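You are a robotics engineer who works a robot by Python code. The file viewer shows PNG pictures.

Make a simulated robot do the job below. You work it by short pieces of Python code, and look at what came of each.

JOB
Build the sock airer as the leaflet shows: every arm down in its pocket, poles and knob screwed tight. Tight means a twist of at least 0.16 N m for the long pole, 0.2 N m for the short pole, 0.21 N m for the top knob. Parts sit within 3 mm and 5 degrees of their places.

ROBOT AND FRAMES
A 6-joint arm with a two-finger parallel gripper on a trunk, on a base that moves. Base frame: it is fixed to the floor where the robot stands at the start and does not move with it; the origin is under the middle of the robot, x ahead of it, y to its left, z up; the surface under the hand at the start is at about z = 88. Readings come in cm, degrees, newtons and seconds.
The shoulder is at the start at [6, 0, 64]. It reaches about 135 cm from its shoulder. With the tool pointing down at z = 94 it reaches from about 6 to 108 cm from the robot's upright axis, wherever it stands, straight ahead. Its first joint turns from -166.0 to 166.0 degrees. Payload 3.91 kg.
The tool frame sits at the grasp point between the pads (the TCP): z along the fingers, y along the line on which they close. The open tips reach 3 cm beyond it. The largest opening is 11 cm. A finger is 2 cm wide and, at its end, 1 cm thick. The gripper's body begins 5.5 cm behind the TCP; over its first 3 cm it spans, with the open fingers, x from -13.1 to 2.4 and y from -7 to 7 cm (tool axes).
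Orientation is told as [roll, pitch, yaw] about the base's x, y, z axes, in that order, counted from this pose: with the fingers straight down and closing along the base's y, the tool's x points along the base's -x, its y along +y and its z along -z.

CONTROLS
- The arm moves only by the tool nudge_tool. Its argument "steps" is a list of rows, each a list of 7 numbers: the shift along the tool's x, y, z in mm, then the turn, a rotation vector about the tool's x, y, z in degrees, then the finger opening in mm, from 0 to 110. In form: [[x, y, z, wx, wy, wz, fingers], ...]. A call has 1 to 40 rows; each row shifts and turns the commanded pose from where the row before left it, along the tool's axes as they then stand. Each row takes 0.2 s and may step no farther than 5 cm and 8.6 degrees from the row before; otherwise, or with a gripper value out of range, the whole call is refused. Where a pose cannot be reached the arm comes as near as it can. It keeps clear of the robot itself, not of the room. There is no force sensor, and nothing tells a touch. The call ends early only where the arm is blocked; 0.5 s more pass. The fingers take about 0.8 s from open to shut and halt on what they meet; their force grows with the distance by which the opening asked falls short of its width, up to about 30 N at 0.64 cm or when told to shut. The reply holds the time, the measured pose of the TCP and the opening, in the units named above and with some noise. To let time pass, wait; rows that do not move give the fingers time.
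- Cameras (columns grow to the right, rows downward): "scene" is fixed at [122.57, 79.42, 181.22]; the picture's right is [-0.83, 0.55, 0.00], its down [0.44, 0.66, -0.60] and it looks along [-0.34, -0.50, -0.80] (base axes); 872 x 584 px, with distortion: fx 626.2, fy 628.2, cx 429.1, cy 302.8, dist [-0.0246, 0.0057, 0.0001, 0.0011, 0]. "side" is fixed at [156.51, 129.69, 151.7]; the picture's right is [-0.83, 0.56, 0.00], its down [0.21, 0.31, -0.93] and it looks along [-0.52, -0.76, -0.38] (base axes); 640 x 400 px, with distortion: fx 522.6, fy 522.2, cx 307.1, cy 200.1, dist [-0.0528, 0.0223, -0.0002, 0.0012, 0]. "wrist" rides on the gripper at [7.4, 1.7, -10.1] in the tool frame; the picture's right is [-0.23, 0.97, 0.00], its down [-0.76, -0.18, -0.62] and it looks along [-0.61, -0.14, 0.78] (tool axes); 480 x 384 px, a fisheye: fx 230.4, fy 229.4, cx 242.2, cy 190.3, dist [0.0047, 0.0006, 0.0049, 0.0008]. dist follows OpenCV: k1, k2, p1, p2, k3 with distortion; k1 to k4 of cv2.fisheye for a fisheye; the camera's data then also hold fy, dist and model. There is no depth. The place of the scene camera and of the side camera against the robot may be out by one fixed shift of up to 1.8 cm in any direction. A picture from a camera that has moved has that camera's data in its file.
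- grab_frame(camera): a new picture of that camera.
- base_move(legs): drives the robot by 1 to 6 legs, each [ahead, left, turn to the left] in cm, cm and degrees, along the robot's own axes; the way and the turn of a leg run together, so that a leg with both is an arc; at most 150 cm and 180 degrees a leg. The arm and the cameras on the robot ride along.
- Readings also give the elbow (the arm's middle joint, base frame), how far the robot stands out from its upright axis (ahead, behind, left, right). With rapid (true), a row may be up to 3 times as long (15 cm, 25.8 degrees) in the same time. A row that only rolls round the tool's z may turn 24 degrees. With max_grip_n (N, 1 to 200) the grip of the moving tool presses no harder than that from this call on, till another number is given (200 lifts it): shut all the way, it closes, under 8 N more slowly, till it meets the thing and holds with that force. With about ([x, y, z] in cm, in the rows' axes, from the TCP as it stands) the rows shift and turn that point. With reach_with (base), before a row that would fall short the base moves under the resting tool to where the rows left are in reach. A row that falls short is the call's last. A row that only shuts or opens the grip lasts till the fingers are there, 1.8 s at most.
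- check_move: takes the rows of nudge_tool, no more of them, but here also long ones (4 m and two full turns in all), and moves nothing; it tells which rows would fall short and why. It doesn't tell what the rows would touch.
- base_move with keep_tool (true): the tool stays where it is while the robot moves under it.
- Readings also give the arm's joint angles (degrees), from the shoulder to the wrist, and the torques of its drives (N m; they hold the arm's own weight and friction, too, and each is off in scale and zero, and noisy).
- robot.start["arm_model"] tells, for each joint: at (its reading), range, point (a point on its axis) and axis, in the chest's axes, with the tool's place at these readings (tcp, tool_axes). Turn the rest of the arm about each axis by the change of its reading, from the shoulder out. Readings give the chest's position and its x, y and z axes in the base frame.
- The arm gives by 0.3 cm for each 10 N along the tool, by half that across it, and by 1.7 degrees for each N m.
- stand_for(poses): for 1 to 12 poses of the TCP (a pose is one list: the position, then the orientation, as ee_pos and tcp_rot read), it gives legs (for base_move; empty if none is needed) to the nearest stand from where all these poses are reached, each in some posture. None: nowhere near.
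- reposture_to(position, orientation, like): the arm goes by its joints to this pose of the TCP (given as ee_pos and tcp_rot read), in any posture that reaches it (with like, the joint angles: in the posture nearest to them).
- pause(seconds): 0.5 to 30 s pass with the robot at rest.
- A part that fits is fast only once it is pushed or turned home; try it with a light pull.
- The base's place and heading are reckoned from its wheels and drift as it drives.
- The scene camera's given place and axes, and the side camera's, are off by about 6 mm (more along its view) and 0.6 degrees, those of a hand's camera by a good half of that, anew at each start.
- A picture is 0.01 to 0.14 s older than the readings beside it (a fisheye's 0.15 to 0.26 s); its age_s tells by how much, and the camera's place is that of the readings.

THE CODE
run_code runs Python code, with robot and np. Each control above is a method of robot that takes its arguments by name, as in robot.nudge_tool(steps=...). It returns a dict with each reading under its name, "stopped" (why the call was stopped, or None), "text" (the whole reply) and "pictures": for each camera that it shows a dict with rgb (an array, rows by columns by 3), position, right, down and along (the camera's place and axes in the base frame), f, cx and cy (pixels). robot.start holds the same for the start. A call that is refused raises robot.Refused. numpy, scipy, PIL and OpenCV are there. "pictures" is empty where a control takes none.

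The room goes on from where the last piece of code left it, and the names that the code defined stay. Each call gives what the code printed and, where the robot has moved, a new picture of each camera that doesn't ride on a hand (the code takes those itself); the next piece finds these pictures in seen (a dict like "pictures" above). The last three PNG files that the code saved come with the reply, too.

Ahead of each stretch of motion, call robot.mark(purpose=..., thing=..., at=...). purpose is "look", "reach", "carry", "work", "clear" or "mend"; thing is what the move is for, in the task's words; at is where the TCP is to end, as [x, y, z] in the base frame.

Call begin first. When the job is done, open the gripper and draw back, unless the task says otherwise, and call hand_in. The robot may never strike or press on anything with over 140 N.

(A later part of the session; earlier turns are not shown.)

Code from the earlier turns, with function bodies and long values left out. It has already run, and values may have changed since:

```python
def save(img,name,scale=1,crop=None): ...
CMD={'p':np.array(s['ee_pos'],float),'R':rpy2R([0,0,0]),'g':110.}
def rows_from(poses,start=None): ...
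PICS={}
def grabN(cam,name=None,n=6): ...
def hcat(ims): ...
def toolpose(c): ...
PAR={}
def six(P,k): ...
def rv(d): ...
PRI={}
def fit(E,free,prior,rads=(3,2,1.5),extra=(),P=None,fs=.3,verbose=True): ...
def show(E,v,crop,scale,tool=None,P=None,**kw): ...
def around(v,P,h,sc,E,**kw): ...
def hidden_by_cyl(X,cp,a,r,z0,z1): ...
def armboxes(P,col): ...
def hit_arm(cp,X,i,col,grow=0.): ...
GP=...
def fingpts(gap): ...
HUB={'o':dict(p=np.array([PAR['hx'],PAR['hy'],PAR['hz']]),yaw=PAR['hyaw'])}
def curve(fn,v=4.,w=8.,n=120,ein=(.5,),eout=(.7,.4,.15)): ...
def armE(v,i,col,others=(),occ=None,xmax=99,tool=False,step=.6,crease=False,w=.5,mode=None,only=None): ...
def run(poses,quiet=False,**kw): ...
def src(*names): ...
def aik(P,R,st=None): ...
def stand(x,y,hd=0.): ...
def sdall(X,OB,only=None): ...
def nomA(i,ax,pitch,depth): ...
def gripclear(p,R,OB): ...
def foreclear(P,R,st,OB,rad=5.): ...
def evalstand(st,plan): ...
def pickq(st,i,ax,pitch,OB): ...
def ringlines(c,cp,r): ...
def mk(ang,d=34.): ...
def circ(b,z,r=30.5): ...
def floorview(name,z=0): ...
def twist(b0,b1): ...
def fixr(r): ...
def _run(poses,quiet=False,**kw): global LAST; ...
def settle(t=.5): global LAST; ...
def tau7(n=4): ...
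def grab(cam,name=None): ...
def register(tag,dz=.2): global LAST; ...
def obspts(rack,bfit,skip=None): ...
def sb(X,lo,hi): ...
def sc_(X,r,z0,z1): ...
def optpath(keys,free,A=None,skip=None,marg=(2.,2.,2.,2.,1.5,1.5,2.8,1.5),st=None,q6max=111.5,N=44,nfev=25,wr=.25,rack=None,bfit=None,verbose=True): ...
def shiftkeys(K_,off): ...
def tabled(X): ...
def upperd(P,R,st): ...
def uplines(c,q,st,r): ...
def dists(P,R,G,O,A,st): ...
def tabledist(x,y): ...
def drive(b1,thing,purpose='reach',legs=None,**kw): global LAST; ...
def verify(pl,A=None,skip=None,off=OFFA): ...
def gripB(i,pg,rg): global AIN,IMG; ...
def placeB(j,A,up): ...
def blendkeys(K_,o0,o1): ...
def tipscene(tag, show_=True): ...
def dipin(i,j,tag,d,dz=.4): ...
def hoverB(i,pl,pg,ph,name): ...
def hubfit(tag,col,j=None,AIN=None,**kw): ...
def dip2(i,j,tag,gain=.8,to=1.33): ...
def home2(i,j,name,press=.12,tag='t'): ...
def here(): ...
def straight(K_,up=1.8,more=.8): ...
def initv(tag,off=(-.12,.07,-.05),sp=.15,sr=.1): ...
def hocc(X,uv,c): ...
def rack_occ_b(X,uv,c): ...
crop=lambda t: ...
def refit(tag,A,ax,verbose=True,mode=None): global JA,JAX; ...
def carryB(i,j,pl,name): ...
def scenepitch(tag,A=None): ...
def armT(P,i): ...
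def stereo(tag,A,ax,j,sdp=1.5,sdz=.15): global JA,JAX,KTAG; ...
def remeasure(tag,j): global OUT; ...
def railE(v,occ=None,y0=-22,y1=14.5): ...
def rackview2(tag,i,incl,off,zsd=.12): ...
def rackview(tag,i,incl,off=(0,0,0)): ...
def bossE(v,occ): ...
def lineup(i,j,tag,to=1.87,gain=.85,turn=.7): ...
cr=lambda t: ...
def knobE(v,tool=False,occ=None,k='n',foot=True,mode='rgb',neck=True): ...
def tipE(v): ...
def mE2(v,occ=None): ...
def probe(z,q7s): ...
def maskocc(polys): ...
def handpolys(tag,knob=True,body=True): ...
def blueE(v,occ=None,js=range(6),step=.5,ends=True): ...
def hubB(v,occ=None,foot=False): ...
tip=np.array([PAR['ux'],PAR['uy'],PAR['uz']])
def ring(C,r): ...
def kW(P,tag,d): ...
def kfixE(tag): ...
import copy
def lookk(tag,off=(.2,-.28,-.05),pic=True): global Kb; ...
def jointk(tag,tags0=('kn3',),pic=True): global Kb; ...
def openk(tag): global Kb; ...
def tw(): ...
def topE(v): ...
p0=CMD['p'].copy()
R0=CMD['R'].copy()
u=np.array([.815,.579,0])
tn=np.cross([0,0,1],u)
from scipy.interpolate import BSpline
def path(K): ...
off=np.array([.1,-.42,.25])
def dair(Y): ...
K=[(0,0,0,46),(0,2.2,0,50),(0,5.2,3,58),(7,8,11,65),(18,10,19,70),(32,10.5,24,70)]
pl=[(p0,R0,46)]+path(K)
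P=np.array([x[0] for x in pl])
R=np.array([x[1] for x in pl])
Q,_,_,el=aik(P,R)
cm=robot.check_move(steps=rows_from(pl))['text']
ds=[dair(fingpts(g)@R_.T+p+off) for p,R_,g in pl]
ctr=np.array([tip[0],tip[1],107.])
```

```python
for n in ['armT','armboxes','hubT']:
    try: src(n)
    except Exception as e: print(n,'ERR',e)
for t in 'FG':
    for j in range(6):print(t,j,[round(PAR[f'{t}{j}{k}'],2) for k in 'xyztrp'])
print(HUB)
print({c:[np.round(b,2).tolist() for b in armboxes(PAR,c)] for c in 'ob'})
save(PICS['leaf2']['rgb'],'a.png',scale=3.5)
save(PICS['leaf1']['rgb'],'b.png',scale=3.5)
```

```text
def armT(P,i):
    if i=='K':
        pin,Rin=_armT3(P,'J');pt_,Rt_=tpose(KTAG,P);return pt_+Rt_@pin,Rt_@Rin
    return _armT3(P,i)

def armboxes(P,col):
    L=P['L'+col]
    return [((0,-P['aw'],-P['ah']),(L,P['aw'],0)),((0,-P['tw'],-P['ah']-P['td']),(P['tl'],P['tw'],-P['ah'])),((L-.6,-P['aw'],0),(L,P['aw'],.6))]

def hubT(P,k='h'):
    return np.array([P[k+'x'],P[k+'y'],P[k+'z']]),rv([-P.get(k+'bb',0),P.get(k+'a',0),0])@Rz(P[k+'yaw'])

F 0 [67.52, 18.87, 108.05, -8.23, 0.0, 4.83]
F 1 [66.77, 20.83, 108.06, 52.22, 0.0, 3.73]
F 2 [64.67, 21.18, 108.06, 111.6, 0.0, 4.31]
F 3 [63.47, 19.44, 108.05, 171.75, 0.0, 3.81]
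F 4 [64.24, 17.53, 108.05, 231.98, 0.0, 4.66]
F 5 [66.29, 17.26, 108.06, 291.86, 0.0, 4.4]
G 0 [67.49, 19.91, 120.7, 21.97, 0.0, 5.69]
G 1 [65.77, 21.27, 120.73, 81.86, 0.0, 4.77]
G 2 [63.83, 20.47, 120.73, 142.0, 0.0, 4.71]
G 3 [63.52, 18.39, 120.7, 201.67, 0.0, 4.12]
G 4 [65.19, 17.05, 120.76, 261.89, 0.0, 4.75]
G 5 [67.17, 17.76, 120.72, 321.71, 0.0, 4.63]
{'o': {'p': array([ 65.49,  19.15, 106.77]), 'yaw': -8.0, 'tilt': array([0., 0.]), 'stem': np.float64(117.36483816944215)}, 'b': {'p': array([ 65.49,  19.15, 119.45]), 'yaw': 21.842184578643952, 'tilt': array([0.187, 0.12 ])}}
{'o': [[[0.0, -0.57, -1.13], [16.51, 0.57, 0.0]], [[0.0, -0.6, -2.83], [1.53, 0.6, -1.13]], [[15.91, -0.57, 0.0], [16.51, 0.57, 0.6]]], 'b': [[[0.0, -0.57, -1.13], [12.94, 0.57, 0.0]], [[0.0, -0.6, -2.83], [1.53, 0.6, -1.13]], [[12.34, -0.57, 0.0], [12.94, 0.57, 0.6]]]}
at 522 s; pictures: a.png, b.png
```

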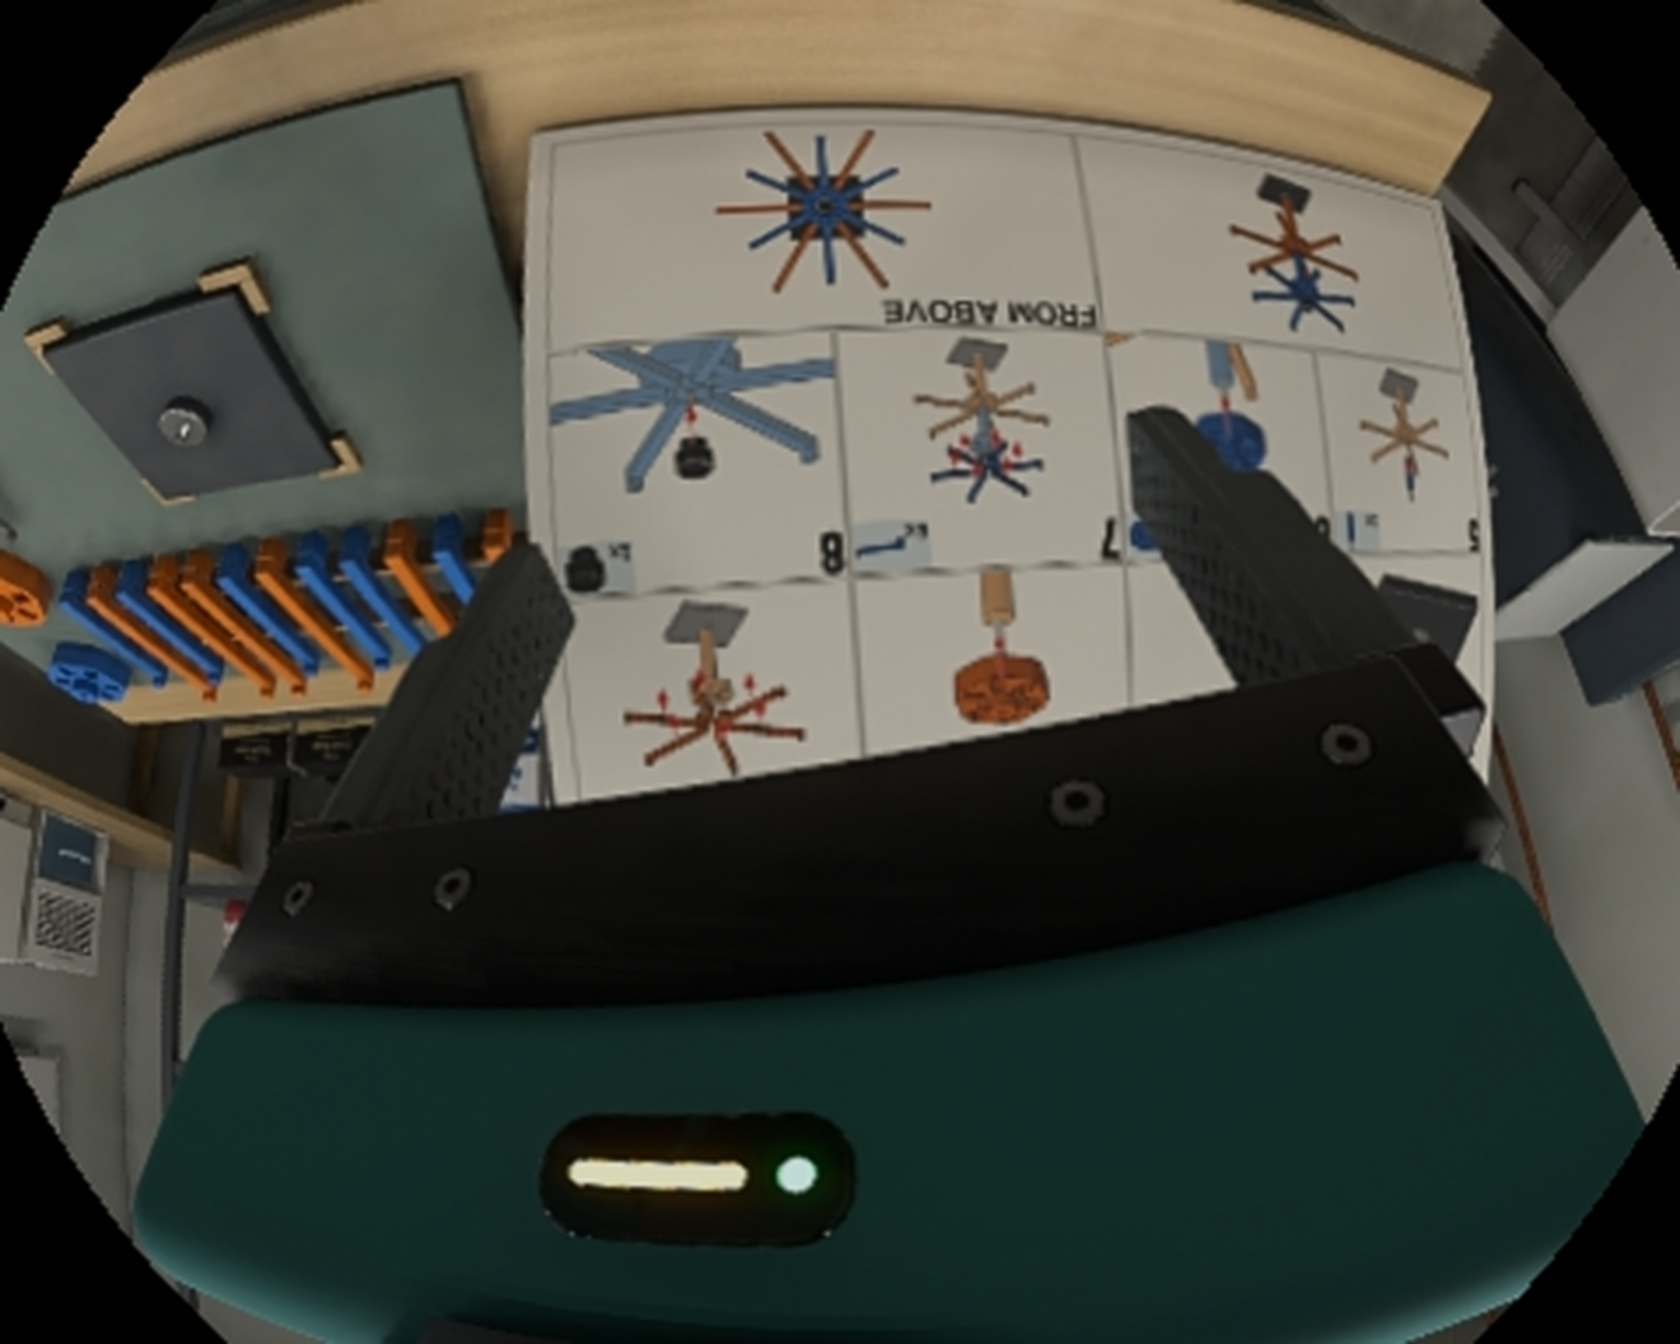

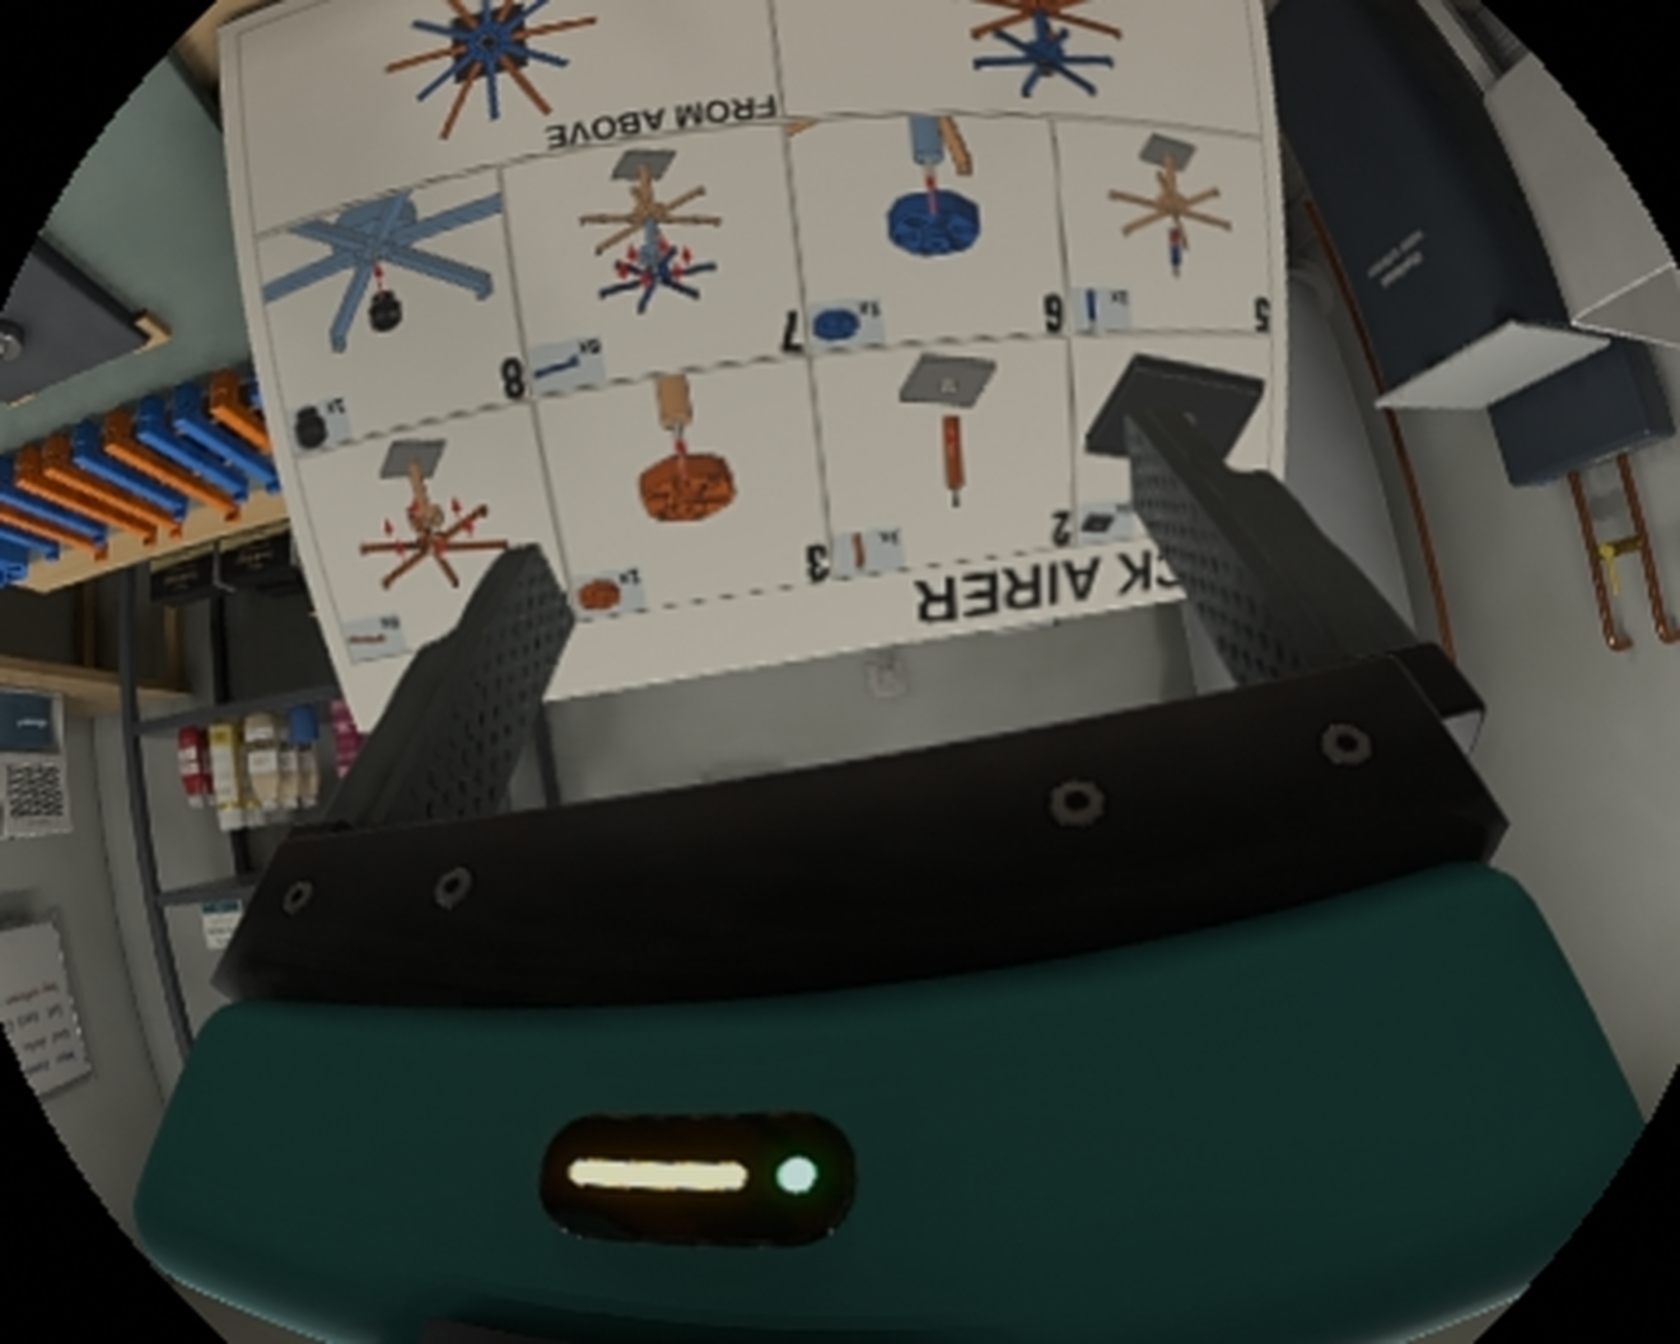

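```python
PB=copy.deepcopy(PAR)
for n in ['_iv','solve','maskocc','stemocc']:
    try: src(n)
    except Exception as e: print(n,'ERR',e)
c=PICS['fin'];print(c['position'],c['along'],c['right'],toolpose(c))
fr=initv('fin',(.15,-.25,-.05),sp=.4,sr=.2)
def allE(v,step=.5):
    E=[]
    for t,col in(('G','b'),('F','o')):
        for j in range(6):
            me=f'{t}{j}'
            def oc_(X,uv,c,me=me):
                cp=c['position']
                b=hidden_by_cyl(X,cp,tip,1.8,119.4,123.5)|hidden_by_cyl(X,cp,tip,4.6,117,119.5)|hidden_by_cyl(X,cp,tip,1.5,90,117.4)
                b|=np.hypot(X[:,0]-tip[0],X[:,1]-tip[1])<4.8
                for t2,c2 in(('G','b'),('F','o')):
                    for k in range(6):
                        if f'{t2}{k}'!=me:b|=hit_arm(cp,X,f'{t2}{k}',c2,.2)<1
                if v=='D_fin':b|=(uv[:,0]>383)&(uv[:,1]>150)
                return b
            E+=armE(v,me,col,occ=oc_,step=step,only=lambda n:'bx' in n or 'by1' in n or 'bz1' in n)
    return E
Ew=allE('fin')
save(show(Ew,'fin',(60,0,250,190),6,dots=False,gain=1.3),'a.png')
```

```text
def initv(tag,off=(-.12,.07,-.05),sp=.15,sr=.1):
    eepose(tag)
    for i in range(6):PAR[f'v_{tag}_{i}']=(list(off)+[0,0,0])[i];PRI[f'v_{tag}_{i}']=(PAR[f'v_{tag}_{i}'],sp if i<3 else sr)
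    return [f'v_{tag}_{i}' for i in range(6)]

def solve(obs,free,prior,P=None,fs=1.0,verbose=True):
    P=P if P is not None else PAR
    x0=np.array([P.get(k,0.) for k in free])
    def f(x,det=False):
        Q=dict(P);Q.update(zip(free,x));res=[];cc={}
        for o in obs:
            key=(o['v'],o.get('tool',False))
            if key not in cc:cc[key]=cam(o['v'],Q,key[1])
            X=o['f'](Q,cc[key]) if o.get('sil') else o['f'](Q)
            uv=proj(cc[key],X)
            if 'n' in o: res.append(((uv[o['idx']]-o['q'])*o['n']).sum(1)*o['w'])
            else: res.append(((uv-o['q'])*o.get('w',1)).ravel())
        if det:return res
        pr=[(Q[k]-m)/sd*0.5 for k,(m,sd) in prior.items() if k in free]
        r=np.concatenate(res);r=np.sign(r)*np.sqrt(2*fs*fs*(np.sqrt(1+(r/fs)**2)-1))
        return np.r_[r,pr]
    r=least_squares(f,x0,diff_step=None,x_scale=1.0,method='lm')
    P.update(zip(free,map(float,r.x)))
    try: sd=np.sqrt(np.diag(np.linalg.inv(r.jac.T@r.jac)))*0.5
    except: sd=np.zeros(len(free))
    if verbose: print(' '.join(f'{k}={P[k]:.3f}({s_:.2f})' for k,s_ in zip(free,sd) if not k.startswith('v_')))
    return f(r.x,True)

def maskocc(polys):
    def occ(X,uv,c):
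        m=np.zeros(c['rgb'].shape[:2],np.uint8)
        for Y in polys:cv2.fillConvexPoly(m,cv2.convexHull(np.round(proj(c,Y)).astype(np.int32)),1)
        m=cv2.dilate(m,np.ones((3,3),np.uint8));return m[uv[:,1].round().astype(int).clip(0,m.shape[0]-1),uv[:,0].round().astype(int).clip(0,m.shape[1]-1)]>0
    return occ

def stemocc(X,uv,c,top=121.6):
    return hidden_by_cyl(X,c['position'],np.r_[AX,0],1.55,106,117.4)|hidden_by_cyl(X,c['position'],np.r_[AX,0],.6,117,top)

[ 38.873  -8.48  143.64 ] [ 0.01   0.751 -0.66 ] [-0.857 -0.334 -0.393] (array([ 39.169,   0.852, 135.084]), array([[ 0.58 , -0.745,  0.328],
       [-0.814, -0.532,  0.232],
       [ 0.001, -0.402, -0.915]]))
at 522 s; pictures: a.png
```

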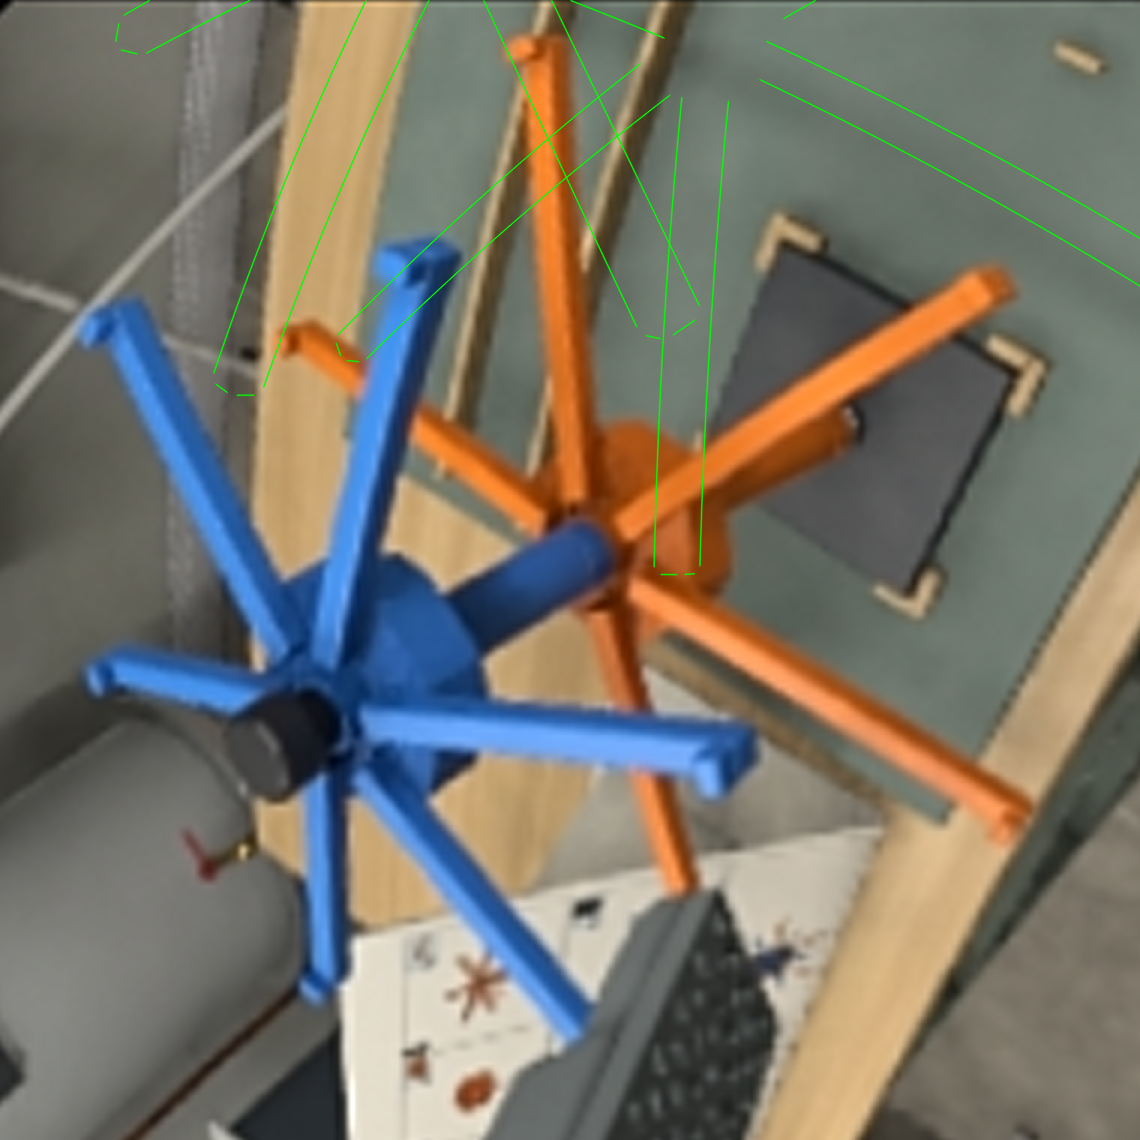

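```python
PICS['fin']['tp']=toolpose(PICS['fin'])
Ew=allE('fin')
fit(Ew,fr,PRI,rads=(4,2.5,1.5))
print(six(PAR,'v_fin_'))
Ew=allE('fin');Es=allE('S_fin');Ed=allE('D_fin')
Q=dict(PRI);free=list(fr)
for t in 'FG':
    for j in range(6):
        for k,sd in(('x',.04),('y',.04),('z',.08),('t',1.),('p',2.)):
            n=f'{t}{j}{k}';free.append(n);Q[n]=(PB[n] if k!='p' else 4.5,sd)
for k in '345':
    Q['s'+k]=(PB['s'+k],.05);Q['d'+k]=(PB['d'+k],.05);free+=['s'+k,'d'+k]
u=fit(Ew+Es+Ed,free,Q,rads=(2,1.5,1.2))
for t in 'FG':
    for j in range(6):print(t,j,[round(PAR[f'{t}{j}{k}'],2) for k in 'xyztp'])
save(show(Ew,'fin',(60,0,250,190),6,gain=1.3),'a.png')
save(hcat([around('S_fin',ctr+[0,0,7],112,4,Es,gain=1.2),around('D_fin',ctr+[0,0,7],64,7,Ed,gain=1.2)]),'b.png')
```

```text
n 473 mad 0.29 rms 0.48
[ 0.875  0.113 -0.394 -0.167  0.114  0.393]
F0x=67.532(0.03) F0y=18.869(0.03) F0z=108.018(0.05) F0t=-8.098(0.28) F0p=4.622(0.33) F1x=66.757(0.04) F1y=20.847(0.04) F1z=108.055(0.08) F1t=52.032(0.20) F1p=5.917(0.67) F2x=64.672(0.04) F2y=21.216(0.04) F2z=108.002(0.06) F2t=111.444(0.38) F2p=4.679(0.47) F3x=63.435(0.04) F3y=19.458(0.04) F3z=107.995(0.06) F3t=171.428(0.25) F3p=4.881(0.33) F4x=64.250(0.04) F4y=17.526(0.04) F4z=108.047(0.08) F4t=231.710(0.29) F4p=4.817(1.04) F5x=66.295(0.04) F5y=17.245(0.04) F5z=108.029(0.06) F5t=291.957(0.26) F5p=4.619(0.31) G0x=67.519(0.04) G0y=19.883(0.03) G0z=120.752(0.06) G0t=20.785(0.29) G0p=4.255(0.46) G1x=65.787(0.04) G1y=21.298(0.04) G1z=120.757(0.06) G1t=81.022(0.34) G1p=4.552(0.53) G2x=63.805(0.04) G2y=20.493(0.04) G2z=120.754(0.05) G2t=140.827(0.47) G2p=4.593(0.44) G3x=63.506(0.04) G3y=18.397(0.04) G3z=120.754(0.06) G3t=200.955(0.31) G3p=4.330(0.48) G4x=65.181(0.04) G4y=17.037(0.04) G4z=120.798(0.06) G4t=261.091(0.33) G4p=4.737(0.49) G5x=67.194(0.04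) G5y=17.719(0.04) G5z=120.757(0.05) G5t=320.932(0.38) G5p=4.248(0.36) s3=-0.173(0.03) d3=0.149(0.03) s4=0.113(0.03) d4=-0.526(0.04) s5=0.147(0.03) d5=-0.406(0.02)
n 1392 mad 0.17 rms 0.33
F 0 [67.53, 18.87, 108.02, -8.1, 4.62]
F 1 [66.76, 20.85, 108.05, 52.03, 5.92]
F 2 [64.67, 21.22, 108.0, 111.44, 4.68]
F 3 [63.43, 19.46, 108.0, 171.43, 4.88]
F 4 [64.25, 17.53, 108.05, 231.71, 4.82]
F 5 [66.3, 17.24, 108.03, 291.96, 4.62]
G 0 [67.52, 19.88, 120.75, 20.79, 4.25]
G 1 [65.79, 21.3, 120.76, 81.02, 4.55]
G 2 [63.81, 20.49, 120.75, 140.83, 4.59]
G 3 [63.51, 18.4, 120.75, 200.96, 4.33]
G 4 [65.18, 17.04, 120.8, 261.09, 4.74]
G 5 [67.19, 17.72, 120.76, 320.93, 4.25]
at 522 s; pictures: a.png, b.png
```

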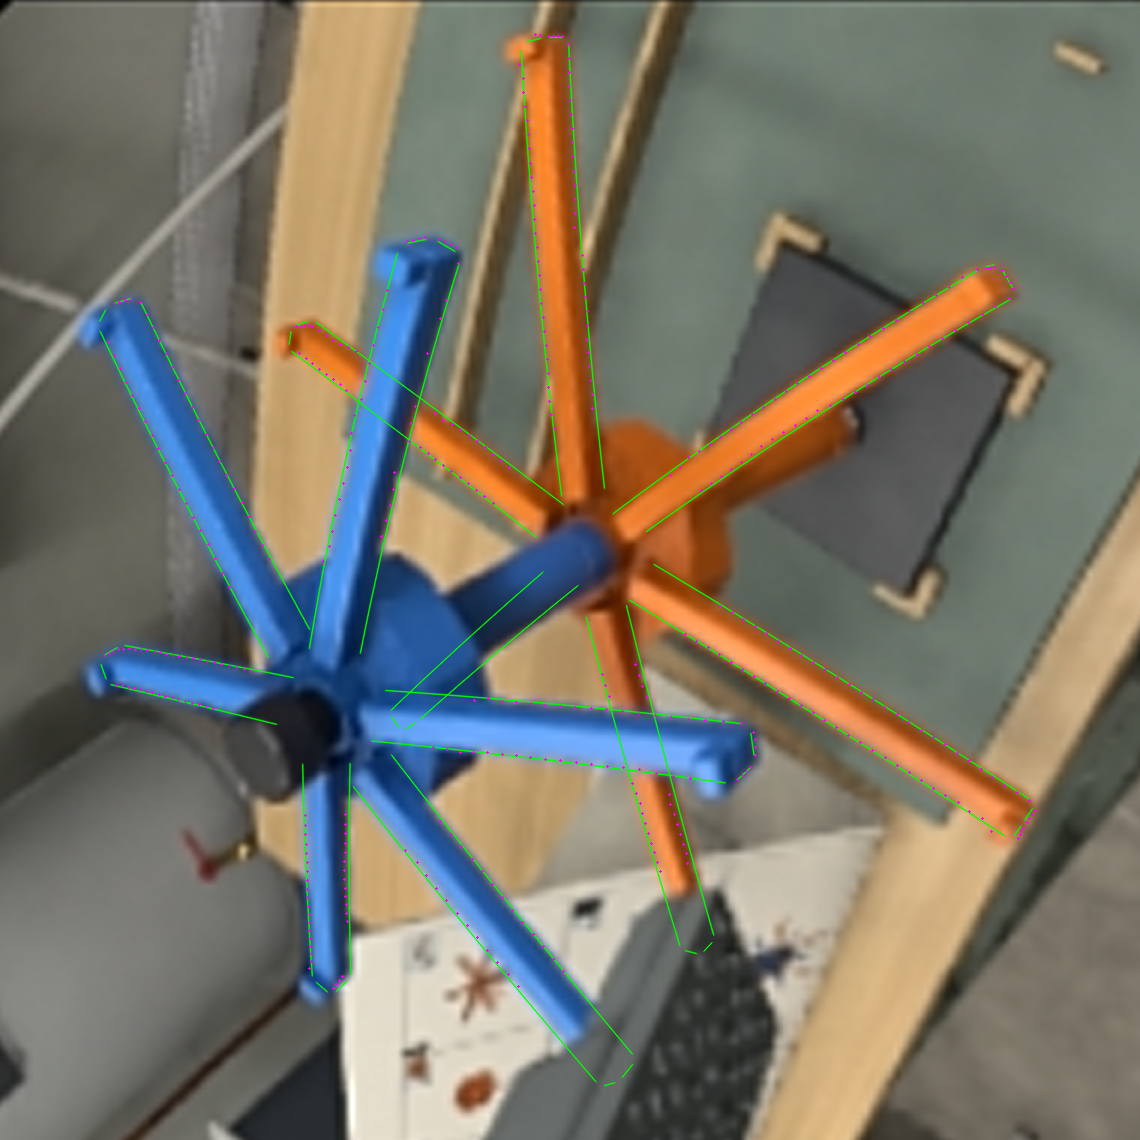

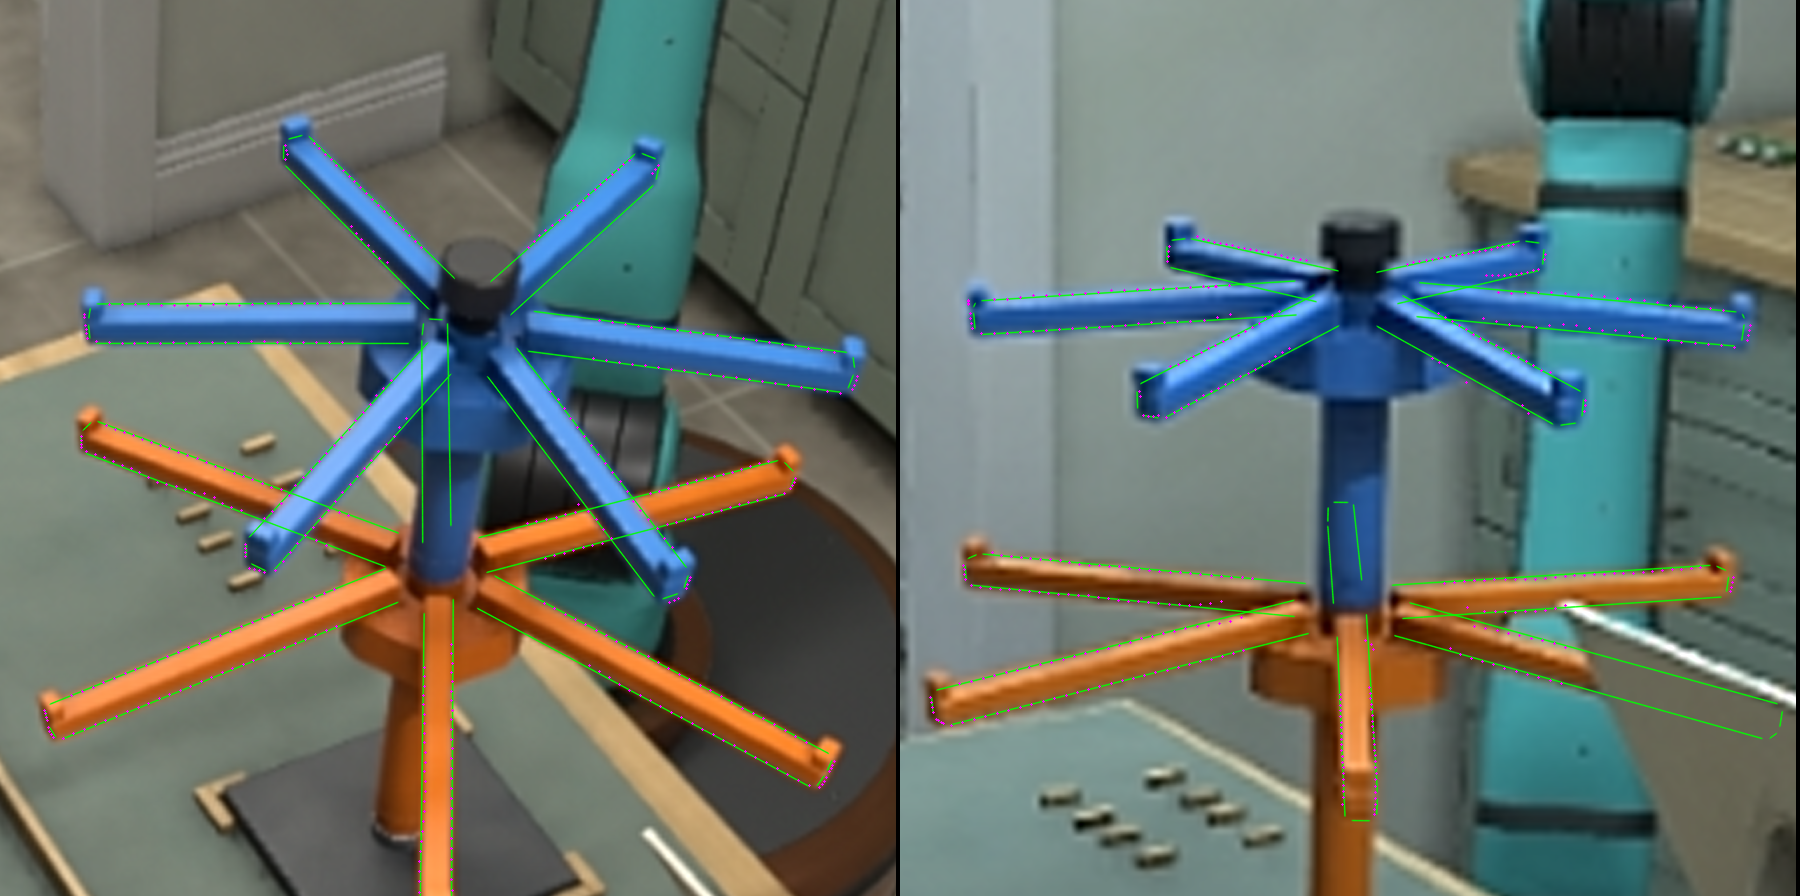

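Request:
hand_in()

```text
Handed in.
```

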